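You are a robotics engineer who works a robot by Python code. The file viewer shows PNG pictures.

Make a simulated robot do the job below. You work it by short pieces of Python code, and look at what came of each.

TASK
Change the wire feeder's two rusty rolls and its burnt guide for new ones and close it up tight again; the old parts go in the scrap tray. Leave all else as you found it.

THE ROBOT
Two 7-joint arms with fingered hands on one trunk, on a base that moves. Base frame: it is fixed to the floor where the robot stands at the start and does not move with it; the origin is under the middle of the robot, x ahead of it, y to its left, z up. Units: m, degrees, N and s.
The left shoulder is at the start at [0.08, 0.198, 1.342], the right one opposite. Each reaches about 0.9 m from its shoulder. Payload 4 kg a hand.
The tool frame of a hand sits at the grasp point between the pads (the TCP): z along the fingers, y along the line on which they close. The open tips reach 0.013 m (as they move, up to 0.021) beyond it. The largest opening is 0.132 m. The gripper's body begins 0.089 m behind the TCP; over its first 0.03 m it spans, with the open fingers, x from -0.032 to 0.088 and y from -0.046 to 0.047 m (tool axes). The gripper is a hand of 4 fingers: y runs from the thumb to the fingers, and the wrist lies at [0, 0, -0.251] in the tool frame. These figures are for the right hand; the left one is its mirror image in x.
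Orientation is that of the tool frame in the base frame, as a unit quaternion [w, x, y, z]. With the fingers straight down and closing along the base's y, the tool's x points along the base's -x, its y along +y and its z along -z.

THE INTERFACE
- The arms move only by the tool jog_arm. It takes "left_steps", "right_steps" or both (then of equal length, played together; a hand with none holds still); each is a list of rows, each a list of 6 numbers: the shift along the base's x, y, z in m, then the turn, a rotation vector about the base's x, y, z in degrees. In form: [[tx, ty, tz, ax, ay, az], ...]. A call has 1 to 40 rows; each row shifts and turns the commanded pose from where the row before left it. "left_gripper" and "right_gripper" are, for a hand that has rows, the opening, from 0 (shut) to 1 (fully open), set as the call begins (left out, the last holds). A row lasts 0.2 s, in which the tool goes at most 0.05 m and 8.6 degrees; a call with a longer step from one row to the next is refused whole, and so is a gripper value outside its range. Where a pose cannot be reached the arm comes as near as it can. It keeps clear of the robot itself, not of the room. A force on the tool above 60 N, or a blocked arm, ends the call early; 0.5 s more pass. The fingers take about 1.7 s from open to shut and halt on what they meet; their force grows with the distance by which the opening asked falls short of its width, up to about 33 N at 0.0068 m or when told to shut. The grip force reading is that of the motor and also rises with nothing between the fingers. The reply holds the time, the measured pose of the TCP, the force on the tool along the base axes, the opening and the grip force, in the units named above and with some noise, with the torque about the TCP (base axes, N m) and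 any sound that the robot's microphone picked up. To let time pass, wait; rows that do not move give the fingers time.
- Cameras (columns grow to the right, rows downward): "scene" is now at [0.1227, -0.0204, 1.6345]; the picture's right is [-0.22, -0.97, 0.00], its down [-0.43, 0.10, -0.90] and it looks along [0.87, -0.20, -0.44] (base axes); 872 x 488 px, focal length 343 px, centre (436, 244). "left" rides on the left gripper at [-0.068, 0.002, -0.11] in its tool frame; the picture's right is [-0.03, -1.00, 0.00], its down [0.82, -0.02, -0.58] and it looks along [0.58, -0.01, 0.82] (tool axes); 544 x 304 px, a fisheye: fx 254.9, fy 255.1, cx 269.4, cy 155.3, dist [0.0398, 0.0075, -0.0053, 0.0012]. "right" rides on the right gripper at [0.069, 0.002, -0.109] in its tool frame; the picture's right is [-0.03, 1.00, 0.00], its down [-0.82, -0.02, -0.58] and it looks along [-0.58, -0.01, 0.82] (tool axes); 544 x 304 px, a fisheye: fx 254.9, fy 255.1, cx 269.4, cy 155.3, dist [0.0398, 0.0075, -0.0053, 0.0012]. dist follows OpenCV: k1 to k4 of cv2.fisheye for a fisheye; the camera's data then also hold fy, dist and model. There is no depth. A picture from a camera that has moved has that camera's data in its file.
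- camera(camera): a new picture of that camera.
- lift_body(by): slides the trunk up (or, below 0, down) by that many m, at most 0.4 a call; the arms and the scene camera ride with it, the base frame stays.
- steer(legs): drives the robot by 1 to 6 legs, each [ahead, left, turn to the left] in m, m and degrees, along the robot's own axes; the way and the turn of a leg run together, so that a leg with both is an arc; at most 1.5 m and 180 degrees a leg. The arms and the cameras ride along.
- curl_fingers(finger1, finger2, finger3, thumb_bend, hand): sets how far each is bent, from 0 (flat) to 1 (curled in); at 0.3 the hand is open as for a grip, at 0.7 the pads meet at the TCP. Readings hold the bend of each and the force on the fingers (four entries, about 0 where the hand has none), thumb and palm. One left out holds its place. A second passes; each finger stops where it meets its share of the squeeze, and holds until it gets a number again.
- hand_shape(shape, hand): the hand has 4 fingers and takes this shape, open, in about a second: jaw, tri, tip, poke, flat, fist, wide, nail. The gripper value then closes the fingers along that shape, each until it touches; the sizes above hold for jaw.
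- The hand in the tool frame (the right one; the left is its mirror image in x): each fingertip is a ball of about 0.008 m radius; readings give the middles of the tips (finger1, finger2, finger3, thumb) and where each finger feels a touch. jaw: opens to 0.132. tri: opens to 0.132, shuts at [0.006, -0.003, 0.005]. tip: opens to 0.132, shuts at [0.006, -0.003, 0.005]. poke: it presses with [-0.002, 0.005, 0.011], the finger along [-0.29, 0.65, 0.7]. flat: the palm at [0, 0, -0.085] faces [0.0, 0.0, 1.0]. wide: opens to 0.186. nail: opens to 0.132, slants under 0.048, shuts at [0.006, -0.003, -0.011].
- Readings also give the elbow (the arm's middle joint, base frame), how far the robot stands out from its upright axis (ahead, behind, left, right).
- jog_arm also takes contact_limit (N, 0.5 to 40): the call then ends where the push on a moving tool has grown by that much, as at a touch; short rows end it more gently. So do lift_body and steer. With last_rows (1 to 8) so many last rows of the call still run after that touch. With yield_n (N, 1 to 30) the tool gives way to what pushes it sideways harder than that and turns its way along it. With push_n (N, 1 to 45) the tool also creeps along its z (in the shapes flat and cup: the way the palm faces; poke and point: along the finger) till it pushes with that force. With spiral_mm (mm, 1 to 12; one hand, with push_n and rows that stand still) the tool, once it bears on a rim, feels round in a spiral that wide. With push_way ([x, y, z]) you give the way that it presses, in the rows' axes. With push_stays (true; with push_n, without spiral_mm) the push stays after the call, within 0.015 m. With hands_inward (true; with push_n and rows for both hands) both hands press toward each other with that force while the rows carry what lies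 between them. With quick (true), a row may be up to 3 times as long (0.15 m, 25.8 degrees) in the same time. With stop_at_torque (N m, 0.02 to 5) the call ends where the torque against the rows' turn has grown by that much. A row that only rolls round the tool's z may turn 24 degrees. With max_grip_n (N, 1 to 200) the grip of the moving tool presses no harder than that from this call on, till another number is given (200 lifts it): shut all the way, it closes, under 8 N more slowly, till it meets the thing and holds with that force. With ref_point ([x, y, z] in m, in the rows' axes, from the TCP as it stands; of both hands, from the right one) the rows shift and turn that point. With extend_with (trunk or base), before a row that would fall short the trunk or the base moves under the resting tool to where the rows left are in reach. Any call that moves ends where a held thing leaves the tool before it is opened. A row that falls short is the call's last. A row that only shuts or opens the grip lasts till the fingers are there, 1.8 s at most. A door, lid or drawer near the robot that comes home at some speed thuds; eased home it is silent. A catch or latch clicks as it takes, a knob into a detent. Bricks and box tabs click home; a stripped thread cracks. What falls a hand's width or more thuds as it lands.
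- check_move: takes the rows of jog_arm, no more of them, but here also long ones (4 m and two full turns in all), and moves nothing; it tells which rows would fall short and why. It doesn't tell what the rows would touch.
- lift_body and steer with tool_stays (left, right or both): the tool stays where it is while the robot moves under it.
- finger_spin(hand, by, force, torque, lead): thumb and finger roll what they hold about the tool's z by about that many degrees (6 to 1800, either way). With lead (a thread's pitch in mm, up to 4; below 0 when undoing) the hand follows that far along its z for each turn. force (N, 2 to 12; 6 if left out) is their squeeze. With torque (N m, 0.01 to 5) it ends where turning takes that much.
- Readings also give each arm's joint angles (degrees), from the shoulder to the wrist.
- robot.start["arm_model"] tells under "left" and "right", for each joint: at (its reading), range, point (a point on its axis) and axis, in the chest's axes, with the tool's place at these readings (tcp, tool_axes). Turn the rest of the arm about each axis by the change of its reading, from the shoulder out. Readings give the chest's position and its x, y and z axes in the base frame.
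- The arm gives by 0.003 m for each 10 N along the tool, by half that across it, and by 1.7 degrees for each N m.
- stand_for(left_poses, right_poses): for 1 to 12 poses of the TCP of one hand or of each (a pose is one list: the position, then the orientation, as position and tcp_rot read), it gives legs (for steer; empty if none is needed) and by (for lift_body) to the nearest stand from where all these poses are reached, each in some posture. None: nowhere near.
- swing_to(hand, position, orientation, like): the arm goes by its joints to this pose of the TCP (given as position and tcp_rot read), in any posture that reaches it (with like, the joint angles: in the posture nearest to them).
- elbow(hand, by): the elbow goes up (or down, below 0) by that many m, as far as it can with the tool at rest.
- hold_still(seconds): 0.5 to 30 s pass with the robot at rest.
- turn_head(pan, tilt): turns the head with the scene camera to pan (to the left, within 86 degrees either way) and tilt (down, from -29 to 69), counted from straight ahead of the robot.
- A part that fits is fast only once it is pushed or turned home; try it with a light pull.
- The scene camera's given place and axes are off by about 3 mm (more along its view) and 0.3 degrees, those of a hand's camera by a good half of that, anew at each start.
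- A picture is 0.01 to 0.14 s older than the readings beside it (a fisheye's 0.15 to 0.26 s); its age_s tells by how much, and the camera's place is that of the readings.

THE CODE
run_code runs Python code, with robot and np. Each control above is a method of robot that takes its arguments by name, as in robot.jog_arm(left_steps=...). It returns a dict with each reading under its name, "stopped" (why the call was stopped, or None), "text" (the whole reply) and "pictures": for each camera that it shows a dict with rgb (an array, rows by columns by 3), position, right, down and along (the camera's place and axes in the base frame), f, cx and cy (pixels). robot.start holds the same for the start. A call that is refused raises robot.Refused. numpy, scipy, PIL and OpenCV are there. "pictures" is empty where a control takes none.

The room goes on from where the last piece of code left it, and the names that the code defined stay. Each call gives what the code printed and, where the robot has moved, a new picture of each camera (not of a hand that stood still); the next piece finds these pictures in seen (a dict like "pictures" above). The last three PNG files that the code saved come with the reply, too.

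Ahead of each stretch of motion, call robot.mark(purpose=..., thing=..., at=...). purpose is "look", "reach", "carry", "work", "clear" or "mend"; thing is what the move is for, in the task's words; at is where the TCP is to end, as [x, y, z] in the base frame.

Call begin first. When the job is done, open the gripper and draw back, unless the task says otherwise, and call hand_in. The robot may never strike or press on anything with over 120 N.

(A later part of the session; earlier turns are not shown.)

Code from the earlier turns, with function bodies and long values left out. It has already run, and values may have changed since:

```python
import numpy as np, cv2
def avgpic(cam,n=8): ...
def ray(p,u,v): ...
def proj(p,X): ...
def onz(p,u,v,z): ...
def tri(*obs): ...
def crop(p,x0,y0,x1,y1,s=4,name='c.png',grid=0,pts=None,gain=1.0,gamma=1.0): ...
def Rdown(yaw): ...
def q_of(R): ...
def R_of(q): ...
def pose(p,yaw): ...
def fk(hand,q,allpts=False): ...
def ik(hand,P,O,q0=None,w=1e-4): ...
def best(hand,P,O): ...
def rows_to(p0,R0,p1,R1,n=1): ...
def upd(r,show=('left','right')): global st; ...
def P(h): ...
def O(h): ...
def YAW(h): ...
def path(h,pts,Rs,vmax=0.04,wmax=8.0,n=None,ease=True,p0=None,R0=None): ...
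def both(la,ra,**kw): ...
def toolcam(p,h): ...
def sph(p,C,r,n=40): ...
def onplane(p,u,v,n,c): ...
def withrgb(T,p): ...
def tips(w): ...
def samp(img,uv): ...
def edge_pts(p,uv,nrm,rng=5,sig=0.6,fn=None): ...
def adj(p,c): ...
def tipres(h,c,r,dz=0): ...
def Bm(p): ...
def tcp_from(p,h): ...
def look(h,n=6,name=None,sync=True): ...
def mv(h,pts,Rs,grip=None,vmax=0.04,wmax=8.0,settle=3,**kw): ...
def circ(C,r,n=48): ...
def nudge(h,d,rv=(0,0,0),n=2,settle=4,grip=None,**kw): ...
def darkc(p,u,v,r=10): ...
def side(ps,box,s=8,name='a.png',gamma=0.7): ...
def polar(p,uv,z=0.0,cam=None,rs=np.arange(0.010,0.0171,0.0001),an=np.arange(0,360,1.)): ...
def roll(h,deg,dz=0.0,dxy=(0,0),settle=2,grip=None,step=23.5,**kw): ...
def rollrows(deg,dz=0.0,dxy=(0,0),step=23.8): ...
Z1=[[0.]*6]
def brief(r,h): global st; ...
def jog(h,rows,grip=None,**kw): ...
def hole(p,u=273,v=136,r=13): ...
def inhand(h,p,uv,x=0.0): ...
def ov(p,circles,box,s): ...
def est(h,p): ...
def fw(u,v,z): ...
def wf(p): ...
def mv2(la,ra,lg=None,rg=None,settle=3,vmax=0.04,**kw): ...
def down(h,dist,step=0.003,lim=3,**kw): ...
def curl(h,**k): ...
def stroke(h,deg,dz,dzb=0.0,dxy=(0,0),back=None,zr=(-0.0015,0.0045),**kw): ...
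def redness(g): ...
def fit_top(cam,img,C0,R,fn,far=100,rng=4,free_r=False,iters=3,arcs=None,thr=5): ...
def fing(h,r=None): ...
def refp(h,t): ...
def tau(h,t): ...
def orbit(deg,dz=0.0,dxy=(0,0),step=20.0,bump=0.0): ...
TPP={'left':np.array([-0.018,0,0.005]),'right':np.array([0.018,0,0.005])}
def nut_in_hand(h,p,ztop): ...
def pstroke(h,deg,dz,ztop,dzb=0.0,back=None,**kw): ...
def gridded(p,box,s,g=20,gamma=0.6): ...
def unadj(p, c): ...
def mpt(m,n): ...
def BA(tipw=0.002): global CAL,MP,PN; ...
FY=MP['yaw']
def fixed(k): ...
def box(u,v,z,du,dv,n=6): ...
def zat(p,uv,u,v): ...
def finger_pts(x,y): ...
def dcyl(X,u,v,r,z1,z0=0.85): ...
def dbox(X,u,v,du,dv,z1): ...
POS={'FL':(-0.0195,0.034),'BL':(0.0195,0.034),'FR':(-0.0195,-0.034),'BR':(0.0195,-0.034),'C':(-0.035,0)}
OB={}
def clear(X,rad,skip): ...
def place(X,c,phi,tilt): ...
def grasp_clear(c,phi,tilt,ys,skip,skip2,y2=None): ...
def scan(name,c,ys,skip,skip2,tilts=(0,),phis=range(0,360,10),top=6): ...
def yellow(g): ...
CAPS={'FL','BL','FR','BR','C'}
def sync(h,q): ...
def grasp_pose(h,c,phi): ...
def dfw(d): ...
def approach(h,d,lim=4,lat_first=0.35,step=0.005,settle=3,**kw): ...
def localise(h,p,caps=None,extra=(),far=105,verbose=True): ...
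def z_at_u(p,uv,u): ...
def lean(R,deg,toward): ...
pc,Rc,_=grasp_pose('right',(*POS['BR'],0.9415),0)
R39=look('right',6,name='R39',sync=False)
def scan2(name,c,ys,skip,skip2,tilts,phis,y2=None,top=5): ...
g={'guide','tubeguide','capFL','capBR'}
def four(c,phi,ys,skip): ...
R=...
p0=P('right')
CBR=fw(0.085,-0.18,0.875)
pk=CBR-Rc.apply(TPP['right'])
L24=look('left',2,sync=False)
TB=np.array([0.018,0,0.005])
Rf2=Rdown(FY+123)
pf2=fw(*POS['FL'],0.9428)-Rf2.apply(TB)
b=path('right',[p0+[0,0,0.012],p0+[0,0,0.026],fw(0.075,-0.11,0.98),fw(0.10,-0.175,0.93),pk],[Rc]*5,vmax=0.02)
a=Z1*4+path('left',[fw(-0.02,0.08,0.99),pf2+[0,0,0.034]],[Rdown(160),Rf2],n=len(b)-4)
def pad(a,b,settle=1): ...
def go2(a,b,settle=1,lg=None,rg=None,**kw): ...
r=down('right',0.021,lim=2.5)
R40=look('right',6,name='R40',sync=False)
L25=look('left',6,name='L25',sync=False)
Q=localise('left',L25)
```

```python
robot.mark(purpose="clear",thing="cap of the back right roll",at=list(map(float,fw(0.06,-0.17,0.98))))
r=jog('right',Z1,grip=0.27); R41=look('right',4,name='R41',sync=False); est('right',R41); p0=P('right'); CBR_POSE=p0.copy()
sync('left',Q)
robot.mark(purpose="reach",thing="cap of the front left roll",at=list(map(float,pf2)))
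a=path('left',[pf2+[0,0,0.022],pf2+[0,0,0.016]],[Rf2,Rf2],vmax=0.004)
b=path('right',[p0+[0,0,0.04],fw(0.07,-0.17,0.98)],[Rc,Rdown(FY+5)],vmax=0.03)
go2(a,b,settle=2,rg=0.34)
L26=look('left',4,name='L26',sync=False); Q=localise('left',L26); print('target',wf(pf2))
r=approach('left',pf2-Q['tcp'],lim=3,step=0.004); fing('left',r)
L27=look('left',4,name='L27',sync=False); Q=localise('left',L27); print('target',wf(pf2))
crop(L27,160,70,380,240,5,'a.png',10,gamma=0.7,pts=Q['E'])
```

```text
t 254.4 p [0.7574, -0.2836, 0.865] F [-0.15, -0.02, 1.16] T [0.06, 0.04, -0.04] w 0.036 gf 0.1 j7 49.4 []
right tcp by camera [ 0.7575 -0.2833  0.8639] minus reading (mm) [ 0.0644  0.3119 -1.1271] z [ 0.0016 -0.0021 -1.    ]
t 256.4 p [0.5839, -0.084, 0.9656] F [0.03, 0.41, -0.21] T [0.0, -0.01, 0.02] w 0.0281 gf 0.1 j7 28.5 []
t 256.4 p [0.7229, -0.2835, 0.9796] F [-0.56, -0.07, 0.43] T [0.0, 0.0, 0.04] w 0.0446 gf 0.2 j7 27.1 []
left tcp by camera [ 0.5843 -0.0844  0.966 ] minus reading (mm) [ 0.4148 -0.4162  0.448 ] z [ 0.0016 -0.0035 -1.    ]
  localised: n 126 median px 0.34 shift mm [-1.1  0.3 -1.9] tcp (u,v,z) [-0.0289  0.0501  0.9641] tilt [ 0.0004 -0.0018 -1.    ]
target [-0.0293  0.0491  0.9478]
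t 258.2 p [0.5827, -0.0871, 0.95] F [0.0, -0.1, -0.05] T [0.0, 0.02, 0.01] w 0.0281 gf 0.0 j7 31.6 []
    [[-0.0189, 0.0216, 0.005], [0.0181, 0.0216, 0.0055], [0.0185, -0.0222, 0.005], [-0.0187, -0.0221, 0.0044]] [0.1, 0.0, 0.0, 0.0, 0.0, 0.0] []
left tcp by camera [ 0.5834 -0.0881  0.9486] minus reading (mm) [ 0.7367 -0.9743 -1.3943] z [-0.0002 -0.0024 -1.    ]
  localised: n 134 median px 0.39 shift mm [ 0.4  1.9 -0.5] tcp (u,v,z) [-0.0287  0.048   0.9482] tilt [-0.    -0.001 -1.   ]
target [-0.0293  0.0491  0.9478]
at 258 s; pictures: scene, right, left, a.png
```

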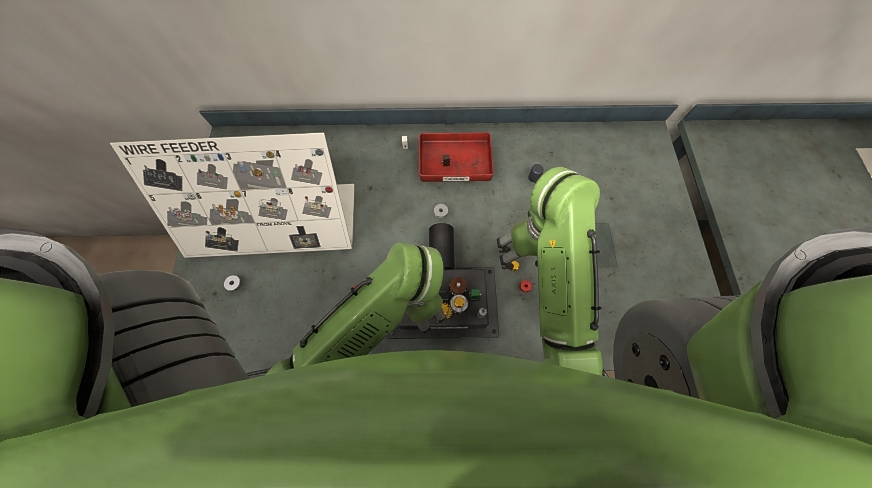

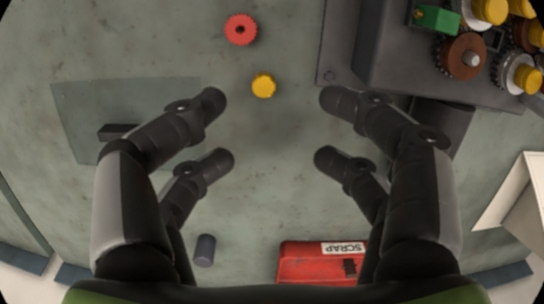

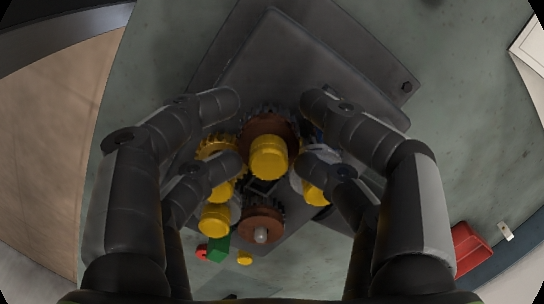

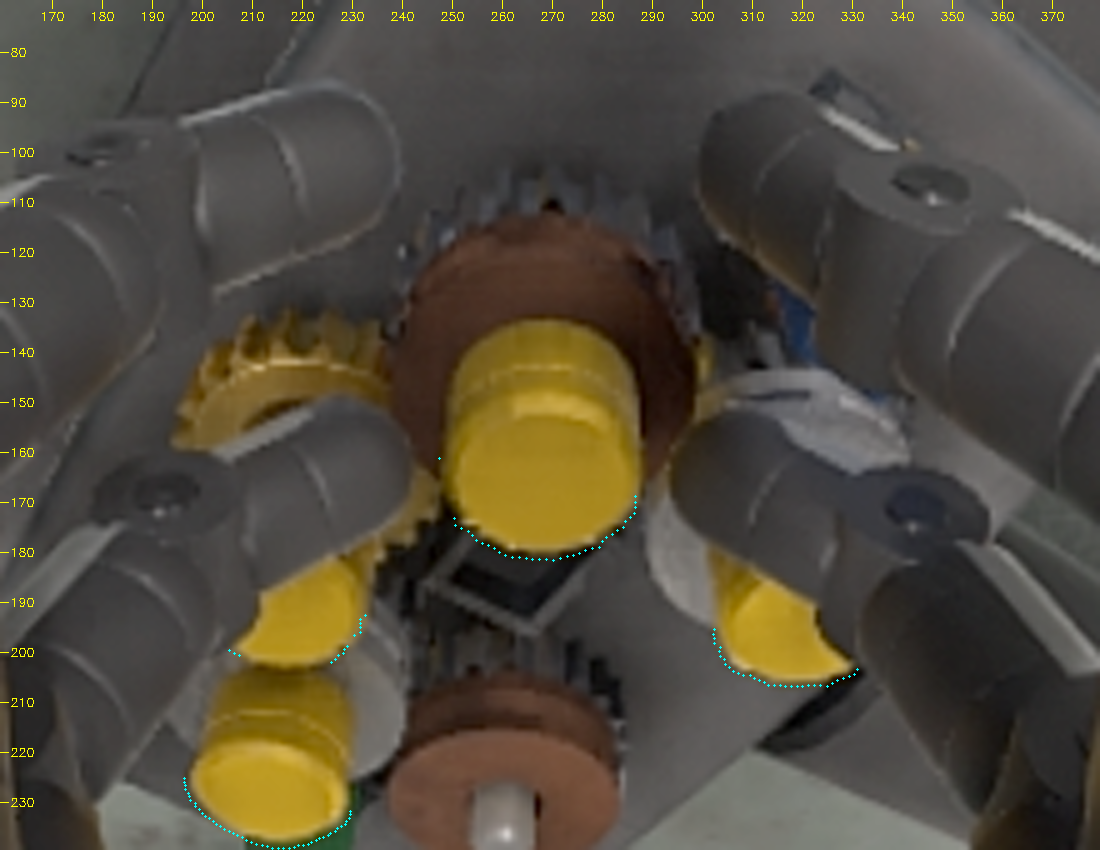

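```python
import inspect
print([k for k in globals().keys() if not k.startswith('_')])
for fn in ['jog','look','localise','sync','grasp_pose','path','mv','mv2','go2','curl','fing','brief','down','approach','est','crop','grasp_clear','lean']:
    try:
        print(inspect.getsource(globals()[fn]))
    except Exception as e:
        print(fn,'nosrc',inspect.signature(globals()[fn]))
print(wf(P('left')),YAW('left'),wf(P('right')),YAW('right'))
```

```text
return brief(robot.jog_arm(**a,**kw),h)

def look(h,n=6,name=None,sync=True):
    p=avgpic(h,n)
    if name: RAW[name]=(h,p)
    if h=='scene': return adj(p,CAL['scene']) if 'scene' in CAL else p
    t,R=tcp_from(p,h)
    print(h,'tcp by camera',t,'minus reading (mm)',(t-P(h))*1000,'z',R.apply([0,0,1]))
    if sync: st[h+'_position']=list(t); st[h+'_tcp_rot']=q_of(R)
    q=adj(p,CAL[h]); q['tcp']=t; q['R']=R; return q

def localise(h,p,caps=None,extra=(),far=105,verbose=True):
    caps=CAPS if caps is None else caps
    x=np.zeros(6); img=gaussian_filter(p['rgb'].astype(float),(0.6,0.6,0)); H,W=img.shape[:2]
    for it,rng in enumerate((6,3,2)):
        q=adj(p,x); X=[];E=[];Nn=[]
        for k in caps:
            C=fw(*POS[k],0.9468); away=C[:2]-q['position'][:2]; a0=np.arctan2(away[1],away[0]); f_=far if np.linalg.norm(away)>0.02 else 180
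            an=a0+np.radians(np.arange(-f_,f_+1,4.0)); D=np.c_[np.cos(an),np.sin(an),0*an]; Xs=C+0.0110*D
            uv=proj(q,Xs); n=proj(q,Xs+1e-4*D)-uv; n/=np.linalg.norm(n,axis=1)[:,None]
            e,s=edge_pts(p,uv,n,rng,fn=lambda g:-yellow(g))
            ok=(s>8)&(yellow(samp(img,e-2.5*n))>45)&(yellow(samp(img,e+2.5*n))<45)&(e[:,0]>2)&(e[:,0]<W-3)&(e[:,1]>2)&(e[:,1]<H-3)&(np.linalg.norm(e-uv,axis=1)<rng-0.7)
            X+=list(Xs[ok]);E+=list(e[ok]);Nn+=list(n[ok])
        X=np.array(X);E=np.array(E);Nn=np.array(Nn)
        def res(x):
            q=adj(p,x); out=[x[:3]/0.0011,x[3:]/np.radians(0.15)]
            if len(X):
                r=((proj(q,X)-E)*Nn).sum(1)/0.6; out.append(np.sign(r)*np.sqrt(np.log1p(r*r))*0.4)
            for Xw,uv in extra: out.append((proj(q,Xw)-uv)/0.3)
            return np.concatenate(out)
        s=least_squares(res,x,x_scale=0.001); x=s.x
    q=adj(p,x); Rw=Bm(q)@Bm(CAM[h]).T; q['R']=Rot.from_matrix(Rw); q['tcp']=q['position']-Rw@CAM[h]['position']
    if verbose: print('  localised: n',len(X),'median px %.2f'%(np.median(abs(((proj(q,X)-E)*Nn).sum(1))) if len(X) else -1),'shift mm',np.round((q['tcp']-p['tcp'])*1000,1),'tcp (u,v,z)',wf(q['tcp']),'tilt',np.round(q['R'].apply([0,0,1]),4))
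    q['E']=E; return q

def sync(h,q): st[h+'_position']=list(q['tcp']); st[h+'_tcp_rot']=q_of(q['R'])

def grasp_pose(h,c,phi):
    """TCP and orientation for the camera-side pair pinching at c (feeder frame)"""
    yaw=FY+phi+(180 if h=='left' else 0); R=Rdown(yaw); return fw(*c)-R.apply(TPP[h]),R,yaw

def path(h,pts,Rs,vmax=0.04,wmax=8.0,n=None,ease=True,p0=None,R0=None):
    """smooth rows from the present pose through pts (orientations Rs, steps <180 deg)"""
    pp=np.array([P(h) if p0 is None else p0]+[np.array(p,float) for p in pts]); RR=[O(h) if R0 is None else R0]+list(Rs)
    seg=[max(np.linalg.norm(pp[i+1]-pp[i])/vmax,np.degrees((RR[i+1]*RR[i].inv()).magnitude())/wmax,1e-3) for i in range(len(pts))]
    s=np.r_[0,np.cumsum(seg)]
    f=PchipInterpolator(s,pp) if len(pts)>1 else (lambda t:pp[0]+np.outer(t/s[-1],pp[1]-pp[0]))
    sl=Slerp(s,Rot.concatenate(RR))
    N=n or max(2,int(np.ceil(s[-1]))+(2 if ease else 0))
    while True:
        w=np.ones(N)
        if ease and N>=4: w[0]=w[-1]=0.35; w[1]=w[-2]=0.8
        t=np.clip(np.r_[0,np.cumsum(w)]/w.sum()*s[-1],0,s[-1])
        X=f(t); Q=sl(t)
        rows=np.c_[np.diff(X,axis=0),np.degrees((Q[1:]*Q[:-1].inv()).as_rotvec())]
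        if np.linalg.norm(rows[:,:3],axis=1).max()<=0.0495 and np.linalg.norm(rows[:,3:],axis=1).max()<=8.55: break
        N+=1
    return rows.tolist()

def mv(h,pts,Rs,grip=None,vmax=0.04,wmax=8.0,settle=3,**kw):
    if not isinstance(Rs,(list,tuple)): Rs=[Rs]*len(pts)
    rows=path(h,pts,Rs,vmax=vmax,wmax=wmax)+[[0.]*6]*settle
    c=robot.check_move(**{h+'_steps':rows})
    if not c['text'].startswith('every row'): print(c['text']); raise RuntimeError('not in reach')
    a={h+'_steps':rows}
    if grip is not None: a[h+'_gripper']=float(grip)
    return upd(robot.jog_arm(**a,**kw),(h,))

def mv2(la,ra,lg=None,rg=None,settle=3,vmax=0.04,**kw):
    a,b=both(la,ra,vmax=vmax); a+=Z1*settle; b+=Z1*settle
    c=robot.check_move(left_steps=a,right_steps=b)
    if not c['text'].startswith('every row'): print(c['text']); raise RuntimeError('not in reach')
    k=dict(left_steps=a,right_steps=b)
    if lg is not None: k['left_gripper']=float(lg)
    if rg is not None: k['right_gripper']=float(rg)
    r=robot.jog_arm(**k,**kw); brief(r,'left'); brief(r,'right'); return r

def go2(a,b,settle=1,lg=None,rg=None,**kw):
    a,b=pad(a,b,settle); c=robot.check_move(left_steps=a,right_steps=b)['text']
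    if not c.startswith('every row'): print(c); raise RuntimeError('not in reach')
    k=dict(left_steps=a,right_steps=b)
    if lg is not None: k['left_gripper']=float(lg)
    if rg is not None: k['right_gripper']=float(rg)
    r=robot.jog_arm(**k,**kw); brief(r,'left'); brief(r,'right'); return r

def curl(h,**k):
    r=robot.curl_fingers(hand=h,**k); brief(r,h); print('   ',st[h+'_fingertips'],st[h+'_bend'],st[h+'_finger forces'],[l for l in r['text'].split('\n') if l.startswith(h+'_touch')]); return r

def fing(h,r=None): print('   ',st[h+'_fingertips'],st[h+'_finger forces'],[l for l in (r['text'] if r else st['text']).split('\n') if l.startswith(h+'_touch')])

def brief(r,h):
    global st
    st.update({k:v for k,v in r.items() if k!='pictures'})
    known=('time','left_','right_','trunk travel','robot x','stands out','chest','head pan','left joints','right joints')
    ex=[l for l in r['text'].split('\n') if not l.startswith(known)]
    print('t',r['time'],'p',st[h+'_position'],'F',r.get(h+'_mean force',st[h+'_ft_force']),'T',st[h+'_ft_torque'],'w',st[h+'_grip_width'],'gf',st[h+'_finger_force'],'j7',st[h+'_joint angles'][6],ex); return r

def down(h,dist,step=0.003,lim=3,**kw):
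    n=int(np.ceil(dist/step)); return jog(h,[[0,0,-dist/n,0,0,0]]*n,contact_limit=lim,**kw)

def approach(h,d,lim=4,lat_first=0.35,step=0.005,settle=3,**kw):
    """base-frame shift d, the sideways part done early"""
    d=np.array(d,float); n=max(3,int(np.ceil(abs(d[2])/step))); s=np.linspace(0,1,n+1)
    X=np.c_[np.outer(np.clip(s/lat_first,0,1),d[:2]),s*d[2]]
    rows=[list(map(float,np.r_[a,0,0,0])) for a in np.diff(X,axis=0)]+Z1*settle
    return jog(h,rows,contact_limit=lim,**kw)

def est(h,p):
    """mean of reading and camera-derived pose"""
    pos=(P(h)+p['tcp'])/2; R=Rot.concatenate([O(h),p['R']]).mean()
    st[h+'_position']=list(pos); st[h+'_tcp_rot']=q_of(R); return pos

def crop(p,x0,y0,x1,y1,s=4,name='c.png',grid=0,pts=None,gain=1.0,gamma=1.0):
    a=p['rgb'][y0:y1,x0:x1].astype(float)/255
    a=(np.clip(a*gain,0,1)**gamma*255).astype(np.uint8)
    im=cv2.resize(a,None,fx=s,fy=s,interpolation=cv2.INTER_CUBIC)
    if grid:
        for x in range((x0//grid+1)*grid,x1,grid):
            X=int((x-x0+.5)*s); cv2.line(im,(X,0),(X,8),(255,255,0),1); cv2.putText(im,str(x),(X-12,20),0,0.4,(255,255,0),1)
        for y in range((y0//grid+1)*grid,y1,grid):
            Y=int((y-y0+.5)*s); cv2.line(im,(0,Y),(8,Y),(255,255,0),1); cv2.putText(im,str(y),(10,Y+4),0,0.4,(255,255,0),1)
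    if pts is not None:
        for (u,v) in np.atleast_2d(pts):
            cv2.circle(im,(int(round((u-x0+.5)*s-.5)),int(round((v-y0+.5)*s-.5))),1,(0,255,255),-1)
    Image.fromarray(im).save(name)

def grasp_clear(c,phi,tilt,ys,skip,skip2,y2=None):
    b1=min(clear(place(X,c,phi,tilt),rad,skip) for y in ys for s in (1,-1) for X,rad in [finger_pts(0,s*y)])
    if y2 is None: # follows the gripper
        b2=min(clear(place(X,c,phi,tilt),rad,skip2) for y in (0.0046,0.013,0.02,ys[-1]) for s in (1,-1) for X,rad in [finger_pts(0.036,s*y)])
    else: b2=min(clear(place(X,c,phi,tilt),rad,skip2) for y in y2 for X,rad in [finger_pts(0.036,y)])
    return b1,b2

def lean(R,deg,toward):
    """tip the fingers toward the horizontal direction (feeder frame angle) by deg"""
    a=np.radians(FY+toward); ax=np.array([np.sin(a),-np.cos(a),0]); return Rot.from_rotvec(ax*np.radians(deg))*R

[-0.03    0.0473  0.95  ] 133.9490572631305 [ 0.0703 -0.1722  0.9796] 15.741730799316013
at 258 s; pictures: none, as the robot has not moved
```

```python
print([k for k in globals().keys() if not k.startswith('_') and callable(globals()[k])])
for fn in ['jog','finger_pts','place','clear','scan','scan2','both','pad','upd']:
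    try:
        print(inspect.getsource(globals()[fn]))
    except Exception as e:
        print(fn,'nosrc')
print(OB, TPP, TB)
p=look('left',4,sync=False); crop(p,0,0,544,304,2,'a.png',grid=50)
s=look('scene',3); crop(s,250,100,650,400,3,'b.png',grid=50)
```

```text
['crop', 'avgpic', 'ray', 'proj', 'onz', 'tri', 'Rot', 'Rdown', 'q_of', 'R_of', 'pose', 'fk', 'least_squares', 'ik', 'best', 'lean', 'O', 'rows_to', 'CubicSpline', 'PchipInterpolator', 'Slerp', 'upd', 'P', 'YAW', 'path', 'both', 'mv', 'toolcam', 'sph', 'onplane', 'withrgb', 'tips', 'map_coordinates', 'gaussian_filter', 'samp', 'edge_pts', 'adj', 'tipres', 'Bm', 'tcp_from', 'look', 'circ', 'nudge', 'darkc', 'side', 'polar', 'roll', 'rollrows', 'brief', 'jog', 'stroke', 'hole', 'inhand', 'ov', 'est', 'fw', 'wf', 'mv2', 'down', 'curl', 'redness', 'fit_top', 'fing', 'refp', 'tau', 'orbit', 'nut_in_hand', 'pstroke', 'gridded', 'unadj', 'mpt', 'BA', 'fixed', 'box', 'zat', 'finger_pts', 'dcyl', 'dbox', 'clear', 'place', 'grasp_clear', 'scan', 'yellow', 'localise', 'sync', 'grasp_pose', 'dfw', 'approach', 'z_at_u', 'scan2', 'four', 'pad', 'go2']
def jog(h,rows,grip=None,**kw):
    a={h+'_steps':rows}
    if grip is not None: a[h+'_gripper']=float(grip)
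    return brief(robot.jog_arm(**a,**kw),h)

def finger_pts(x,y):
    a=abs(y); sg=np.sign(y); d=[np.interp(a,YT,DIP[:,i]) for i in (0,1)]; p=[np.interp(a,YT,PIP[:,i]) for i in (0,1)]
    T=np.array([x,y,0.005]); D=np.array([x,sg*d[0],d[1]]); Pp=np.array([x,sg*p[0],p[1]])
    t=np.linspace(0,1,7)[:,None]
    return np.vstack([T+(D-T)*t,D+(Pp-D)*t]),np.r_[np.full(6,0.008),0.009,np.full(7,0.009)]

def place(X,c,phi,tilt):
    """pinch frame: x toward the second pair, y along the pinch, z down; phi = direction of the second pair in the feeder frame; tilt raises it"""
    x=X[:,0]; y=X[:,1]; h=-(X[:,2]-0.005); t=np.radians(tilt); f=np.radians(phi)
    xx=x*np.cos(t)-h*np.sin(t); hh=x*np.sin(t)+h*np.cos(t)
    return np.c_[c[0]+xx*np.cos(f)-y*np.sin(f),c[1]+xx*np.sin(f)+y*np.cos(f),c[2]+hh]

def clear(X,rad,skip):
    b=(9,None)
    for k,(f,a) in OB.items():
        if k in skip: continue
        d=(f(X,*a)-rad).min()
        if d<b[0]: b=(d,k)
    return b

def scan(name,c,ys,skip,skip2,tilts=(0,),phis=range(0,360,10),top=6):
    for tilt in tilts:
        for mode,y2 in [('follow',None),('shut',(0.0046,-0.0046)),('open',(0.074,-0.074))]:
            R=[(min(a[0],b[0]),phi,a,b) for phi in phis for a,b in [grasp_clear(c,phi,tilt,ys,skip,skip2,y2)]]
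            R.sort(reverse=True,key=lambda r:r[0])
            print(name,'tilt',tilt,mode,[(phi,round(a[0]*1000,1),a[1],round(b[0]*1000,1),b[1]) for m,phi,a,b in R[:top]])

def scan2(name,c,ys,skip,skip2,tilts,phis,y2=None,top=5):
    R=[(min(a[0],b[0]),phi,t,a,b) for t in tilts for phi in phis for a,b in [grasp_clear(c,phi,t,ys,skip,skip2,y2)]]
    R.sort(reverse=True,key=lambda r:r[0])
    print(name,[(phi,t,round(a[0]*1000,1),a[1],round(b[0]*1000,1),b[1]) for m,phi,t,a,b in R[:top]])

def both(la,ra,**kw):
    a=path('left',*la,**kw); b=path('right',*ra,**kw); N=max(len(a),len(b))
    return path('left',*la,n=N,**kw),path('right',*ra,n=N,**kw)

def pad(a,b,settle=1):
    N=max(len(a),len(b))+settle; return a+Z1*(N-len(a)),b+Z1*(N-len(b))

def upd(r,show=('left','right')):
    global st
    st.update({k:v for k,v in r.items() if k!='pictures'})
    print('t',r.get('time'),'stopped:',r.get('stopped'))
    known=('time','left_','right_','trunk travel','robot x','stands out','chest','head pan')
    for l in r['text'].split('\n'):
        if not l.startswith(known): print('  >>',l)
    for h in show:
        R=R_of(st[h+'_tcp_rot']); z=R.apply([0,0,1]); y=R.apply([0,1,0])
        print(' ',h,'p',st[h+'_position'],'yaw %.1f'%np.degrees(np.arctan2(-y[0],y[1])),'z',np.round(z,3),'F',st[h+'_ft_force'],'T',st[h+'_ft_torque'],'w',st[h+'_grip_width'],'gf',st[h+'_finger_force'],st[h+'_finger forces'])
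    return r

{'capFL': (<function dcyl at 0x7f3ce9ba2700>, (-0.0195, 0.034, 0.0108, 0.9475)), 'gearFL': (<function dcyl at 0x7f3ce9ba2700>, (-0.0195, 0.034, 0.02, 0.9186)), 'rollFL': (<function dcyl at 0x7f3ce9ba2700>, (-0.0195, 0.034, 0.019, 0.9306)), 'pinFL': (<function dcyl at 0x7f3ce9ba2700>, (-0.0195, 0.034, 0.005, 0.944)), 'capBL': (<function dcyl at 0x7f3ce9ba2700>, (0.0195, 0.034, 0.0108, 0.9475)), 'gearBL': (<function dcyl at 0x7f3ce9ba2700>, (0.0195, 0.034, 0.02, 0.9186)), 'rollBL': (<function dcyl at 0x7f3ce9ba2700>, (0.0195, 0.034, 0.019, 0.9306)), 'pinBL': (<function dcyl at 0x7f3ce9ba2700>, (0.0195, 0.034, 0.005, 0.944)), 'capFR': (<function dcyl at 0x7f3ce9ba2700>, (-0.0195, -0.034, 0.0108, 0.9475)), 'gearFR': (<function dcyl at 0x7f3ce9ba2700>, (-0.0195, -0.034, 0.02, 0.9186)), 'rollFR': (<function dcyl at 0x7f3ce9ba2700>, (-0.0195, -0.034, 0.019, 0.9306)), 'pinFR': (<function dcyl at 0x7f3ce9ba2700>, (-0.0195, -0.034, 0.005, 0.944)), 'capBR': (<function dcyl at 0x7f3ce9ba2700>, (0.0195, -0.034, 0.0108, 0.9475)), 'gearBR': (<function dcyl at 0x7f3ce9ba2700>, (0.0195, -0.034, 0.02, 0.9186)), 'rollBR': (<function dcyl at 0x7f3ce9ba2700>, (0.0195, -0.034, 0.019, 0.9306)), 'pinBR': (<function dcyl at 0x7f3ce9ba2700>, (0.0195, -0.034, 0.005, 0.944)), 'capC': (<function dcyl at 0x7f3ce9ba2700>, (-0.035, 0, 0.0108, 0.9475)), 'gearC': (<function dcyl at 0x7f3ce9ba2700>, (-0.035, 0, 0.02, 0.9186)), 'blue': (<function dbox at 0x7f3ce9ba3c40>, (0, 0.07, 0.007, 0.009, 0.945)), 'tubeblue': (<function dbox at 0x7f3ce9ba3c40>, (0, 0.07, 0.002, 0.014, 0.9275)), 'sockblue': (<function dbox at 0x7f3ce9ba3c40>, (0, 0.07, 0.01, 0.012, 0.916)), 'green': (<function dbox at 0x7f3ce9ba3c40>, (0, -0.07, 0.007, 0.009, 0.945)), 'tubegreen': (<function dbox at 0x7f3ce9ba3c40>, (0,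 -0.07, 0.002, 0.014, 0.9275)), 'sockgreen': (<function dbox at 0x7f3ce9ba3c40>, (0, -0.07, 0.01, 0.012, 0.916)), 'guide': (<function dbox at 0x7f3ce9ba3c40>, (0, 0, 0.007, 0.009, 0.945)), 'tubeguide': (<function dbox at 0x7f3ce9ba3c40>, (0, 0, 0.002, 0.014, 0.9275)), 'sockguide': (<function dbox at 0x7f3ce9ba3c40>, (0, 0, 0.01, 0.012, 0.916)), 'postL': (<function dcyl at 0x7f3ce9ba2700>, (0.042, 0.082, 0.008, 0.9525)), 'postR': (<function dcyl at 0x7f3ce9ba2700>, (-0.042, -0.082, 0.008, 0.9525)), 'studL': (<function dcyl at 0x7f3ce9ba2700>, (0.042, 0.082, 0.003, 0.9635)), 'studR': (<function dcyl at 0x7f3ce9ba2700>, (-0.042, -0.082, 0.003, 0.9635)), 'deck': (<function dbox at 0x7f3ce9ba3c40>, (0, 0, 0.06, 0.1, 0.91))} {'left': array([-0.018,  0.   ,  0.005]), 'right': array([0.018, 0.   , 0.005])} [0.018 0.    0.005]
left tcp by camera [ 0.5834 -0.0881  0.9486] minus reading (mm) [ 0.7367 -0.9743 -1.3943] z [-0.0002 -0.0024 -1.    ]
at 258 s; pictures: a.png, b.png
```

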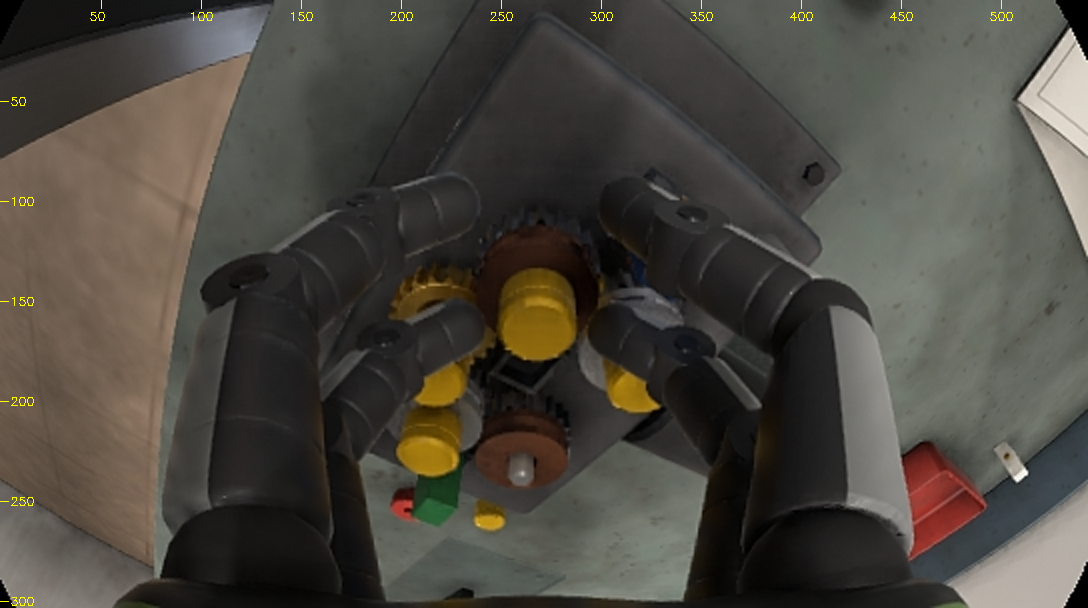

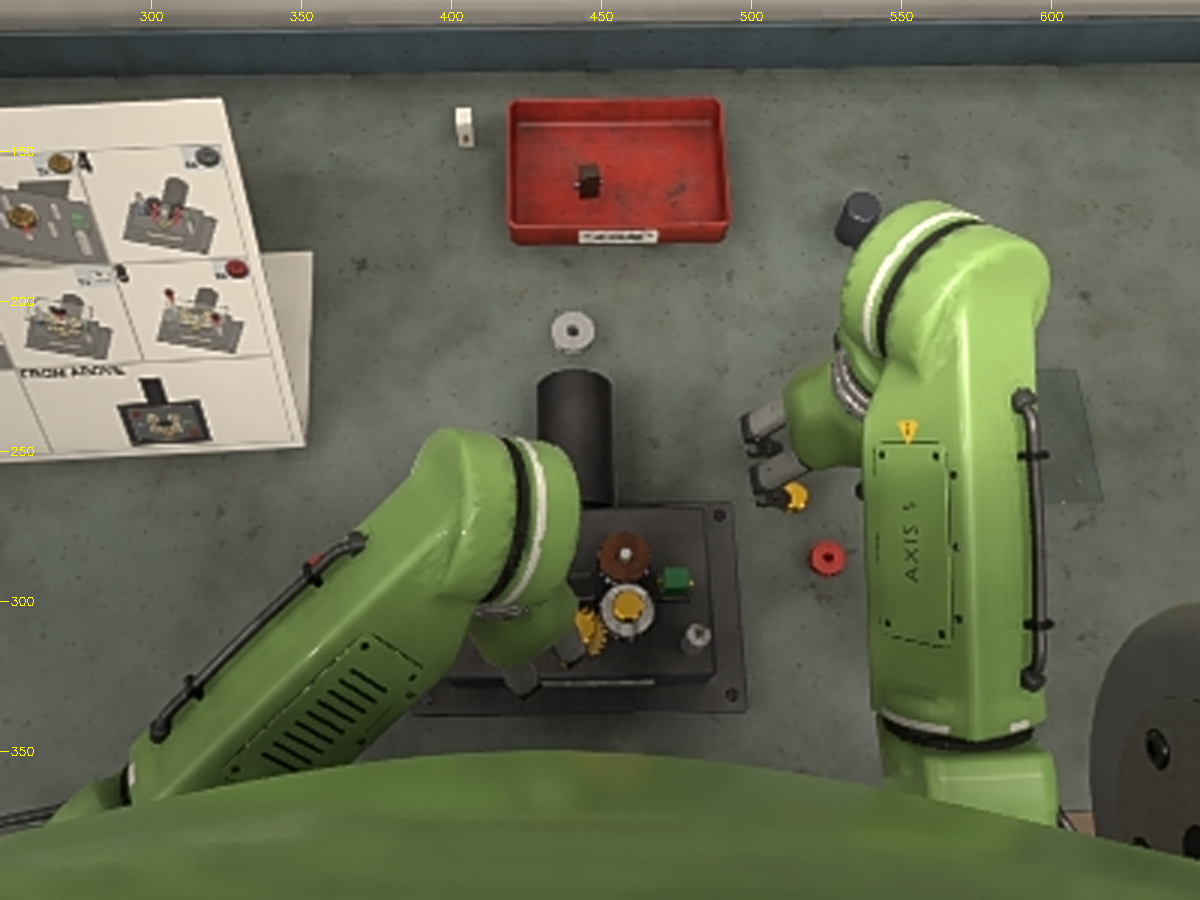

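```python
robot.mark(purpose='reach',thing='cap of the front left rusty roll',at=list(map(float,pf2)))
r=jog('left',Z1*6,grip=0.0); fing('left',r)
p=look('left',4,'L28',sync=False); Q=localise('left',p,caps={'BL','FR','C','FL'}); crop(p,150,60,390,280,4,'a.png',grid=50)
```

```text
t 260.8 p [0.5827, -0.087, 0.9495] F [-0.02, -0.09, -0.1] T [0.01, 0.03, -0.01] w 0.0022 gf 22.1 j7 31.6 []
    [[-0.018, 0.0073, 0.0051], [0.018, 0.0145, 0.0046], [0.0183, -0.0163, 0.0044], [-0.0192, -0.0025, 0.0055]] [0.1, 18.9, 18.8, 0.0, 0.0, 0.1] ['left_touch: [-, [0.0179, 0.0113, 0.0042], [0.0181, -0.011, 0.0051], -]']
left tcp by camera [ 0.5834 -0.088   0.9481] minus reading (mm) [ 0.6571 -0.997  -1.3636] z [-0.001  -0.0018 -1.    ]
  localised: n 124 median px 0.31 shift mm [ 0.4  1.6 -0.6] tcp (u,v,z) [-0.0288  0.0479  0.9475] tilt [-0.0009 -0.0004 -1.    ]
at 261 s; pictures: scene, left, a.png
```

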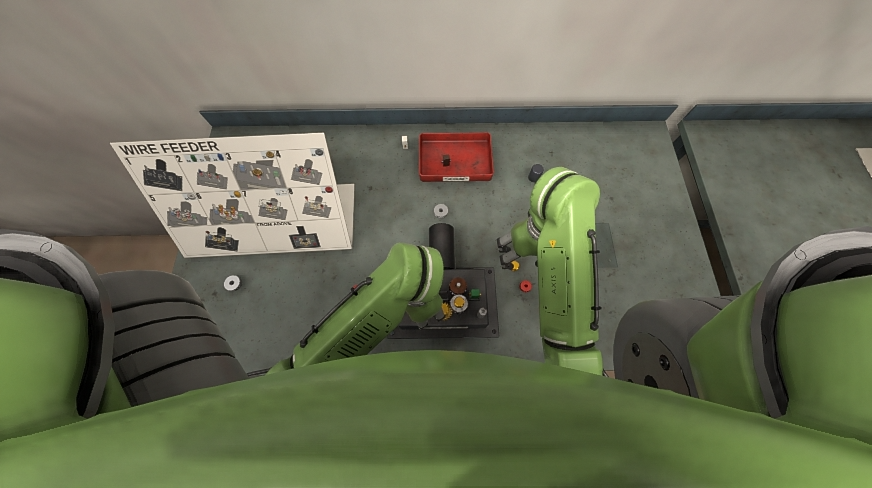

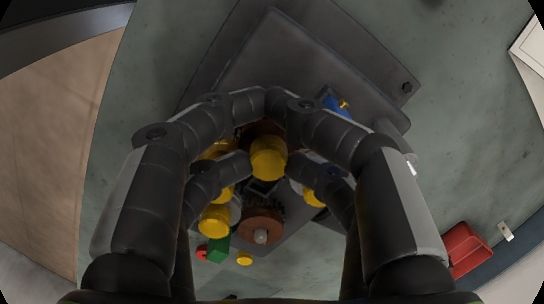

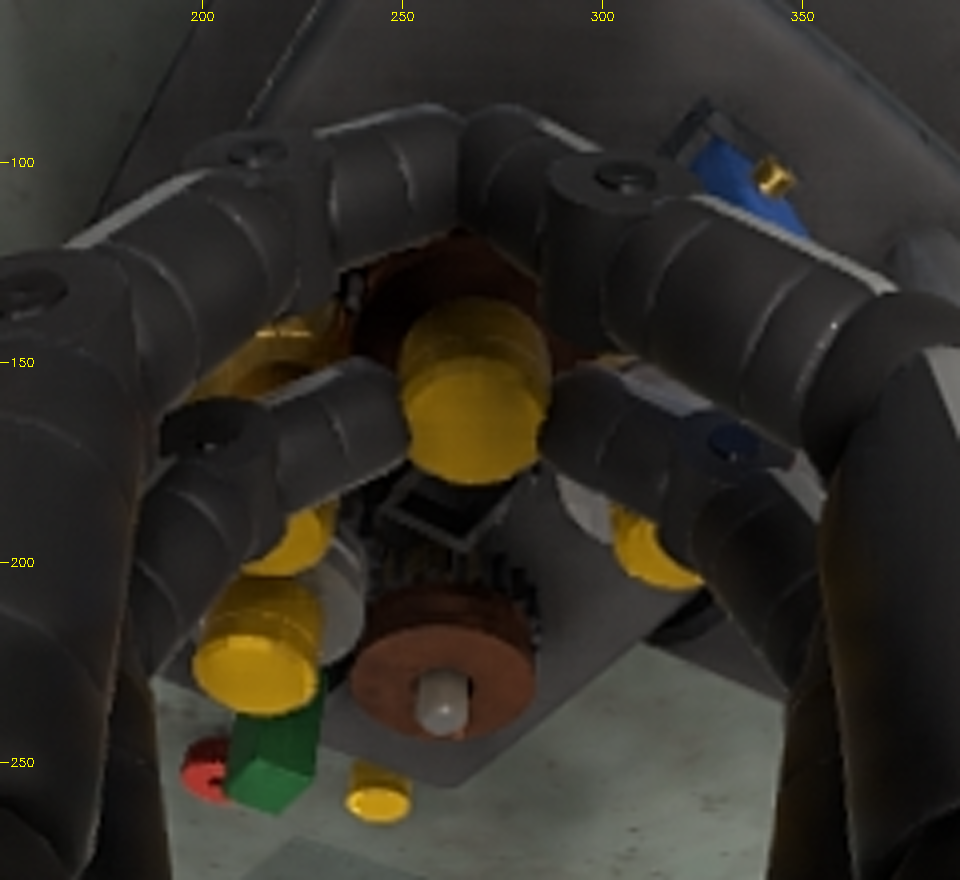

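```python
CFL_SEAT=(Q['tcp'].copy(),Q['R']); L28=Q
robot.mark(purpose='work',thing='cap of the front left rusty roll',at=list(map(float,pf2+[0,0,0.03])))
r=jog('left',[[0,0,0.002,0,0,0]]*4+[[0,0,0.004,0,0,0]]*2+[[0,0,0.007,0,0,0]]*2+Z1*1,contact_limit=20); fing('left',r)
CAPS.discard('FL')
p=look('left',4,'L29',sync=False); Q=localise('left',p); crop(p,150,60,390,280,4,'a.png',grid=50)
```

```text
t 263.0 p [0.5816, -0.0867, 0.9796] F [-0.8, -0.3, 0.5] T [0.0, 0.01, -0.01] w 0.0022 gf 21.7 j7 26.5 ['heard: pop']
    [[-0.018, 0.0073, 0.0051], [0.018, 0.0145, 0.0046], [0.0183, -0.0163, 0.0044], [-0.0192, -0.0025, 0.0055]] [0.0, 19.2, 18.9, 0.0, 0.1, 0.1] ['left_touch: [-, [0.0177, 0.0113, 0.0032], [0.018, -0.0107, 0.0047], -]']
left tcp by camera [ 0.5837 -0.0869  0.9788] minus reading (mm) [ 2.1411 -0.1565 -0.8091] z [ 0.0032 -0.0007 -1.    ]
  localised: n 46 median px 0.36 shift mm [-2.3  0.3 -1.8] tcp (u,v,z) [-0.0311  0.0481  0.977 ] tilt [ 0.0009  0.0007 -1.    ]
at 263 s; pictures: scene, left, a.png
```

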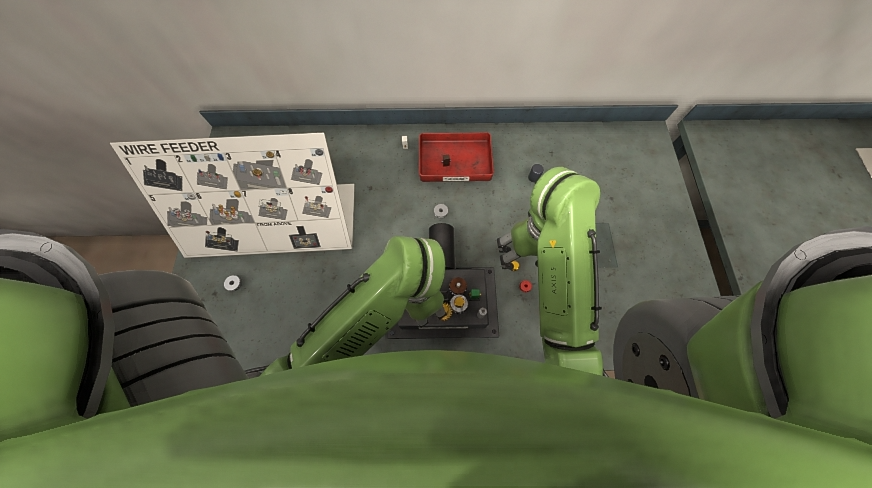

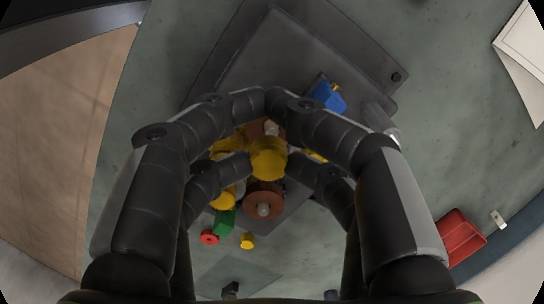

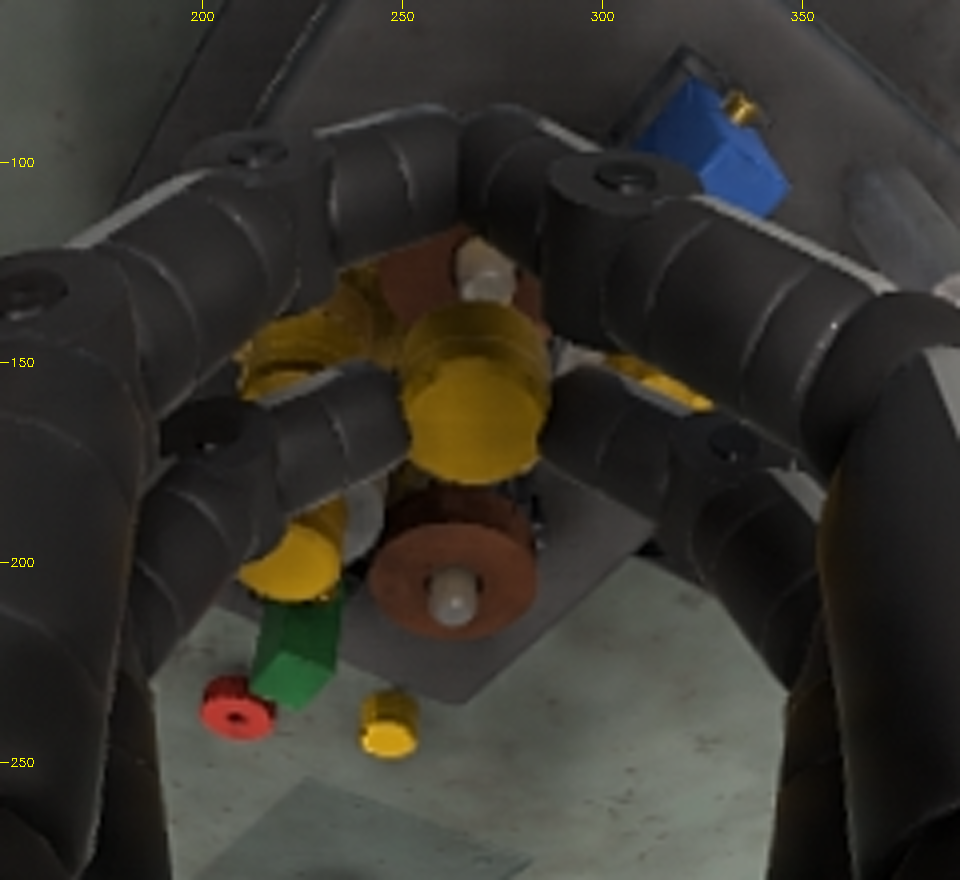

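```python
s=look('scene',3)
for uv in [(388,337),(498,337),(494,267)]: print(wf(onz(s,uv,0.856) if True else 0))
pr,Rr,yr=grasp_pose('right',(*POS['BR'],0.927),5); print(wf(pr),yr)
Rpk=Rdown(170); ppk=fw(-0.045,0.195,0.8715)-Rpk.apply(TB); print(wf(ppk))
a=path('left',[fw(-0.04,0.12,0.981),fw(-0.058,0.185,0.945),ppk+[0,0,0.008]],[Rdown(145),Rdown(160),Rpk],vmax=0.03)
b=path('right',[pr+[0,0,0.04]],[Rr],vmax=0.025)
b=Z1*3+b
print(len(a),len(b)); a_,b_=pad(a,b,2); print(robot.check_move(left_steps=a_,right_steps=b_)['text'])
```

```text
Traceback (most recent call last):
  File "code91", line 2, in <module>
    for uv in [(388,337),(498,337),(494,267)]: print(wf(onz(s,uv,0.856) if True else 0))
                                                        ~~~^^^^^^^^^^^^
TypeError: onz() missing 1 required positional argument: 'z'
at 263 s; pictures: none, as the robot has not moved
```

```python
for uv in [(388,337),(498,337),(494,267)]: print(wf(onz(s,*uv,0.856)))
pr,Rr,yr=grasp_pose('right',(*POS['BR'],0.927),5); print(wf(pr),yr)
Rpk=Rdown(170); ppk=fw(-0.045,0.195,0.8715)-Rpk.apply(TB); print(wf(ppk))
a=path('left',[fw(-0.04,0.12,0.981),fw(-0.058,0.185,0.945),ppk+[0,0,0.008]],[Rdown(145),Rdown(160),Rpk],vmax=0.03)
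b=path('right',[pr+[0,0,0.04]],[Rr],vmax=0.025)
b=Z1*3+b
print(len(a),len(b)); a_,b_=pad(a,b,2); print(robot.check_move(left_steps=a_,right_steps=b_)['text'])
```

```text
[-0.0817  0.1261  0.856 ]
[-0.0847 -0.1272  0.856 ]
[ 0.0835 -0.1302  0.856 ]
[ 0.0374 -0.0324  0.932 ] 15.940055677670577
[-0.0618  0.2014  0.8765]
10 11
every row is in reach
left fingertips at the last pose, as now bent (base frame): [[0.504, 0.055, 0.88], [0.538, 0.041, 0.881], [0.544, 0.071, 0.881], [0.505, 0.065, 0.88]]
right fingertips at the last pose, as now bent (base frame): [[0.636, -0.127, 0.967], [0.671, -0.118, 0.967], [0.688, -0.176, 0.967], [0.653, -0.187, 0.967]]
at 263 s; pictures: scene
```

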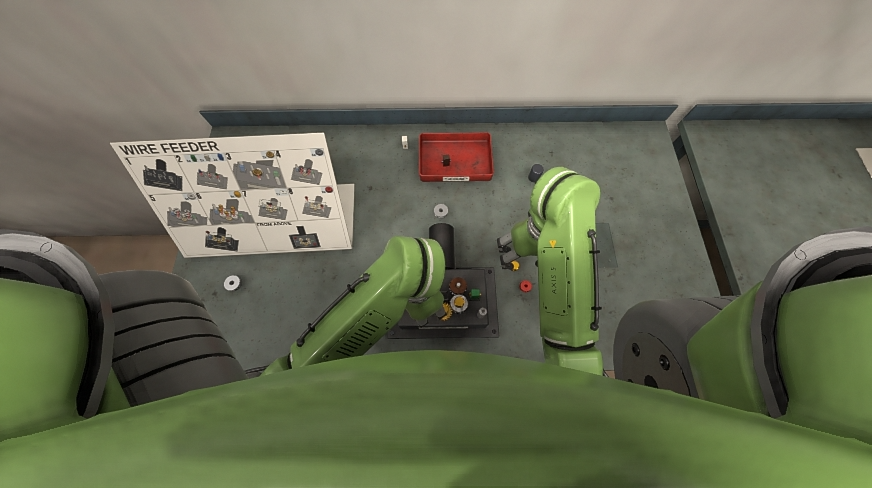

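```python
robot.mark(purpose='carry',thing='cap of the front left rusty roll',at=list(map(float,ppk)))
r=go2(a,b,settle=2)
p=look('left',4,'L30',sync=False); crop(p,100,20,440,290,3,'a.png',grid=50)
p=look('right',4,'R60',sync=False); Q=localise('right',p); crop(p,150,40,390,280,4,'b.png',grid=50)
```

```text
t 265.7 p [0.5208, 0.0568, 0.8855] F [-0.47, 0.3, 0.34] T [-0.02, 0.02, -0.01] w 0.0022 gf 22.2 j7 39.2 []
t 265.7 p [0.6624, -0.1521, 0.9732] F [0.03, 0.9, 0.04] T [0.02, -0.01, 0.04] w 0.0446 gf 0.0 j7 56.8 []
left tcp by camera [0.5212 0.0583 0.8841] minus reading (mm) [ 0.3931  1.5367 -1.3608] z [-0.0026 -0.0017 -1.    ]
right tcp by camera [ 0.6629 -0.1521  0.9731] minus reading (mm) [ 0.4981 -0.0486 -0.1436] z [ 0.0026 -0.0005 -1.    ]
  localised: n 60 median px 0.31 shift mm [-0.2  0.3 -0.9] tcp (u,v,z) [ 0.0363 -0.0314  0.9722] tilt [ 0.0024 -0.0007 -1.    ]
at 266 s; pictures: scene, right, left, a.png, b.png
```

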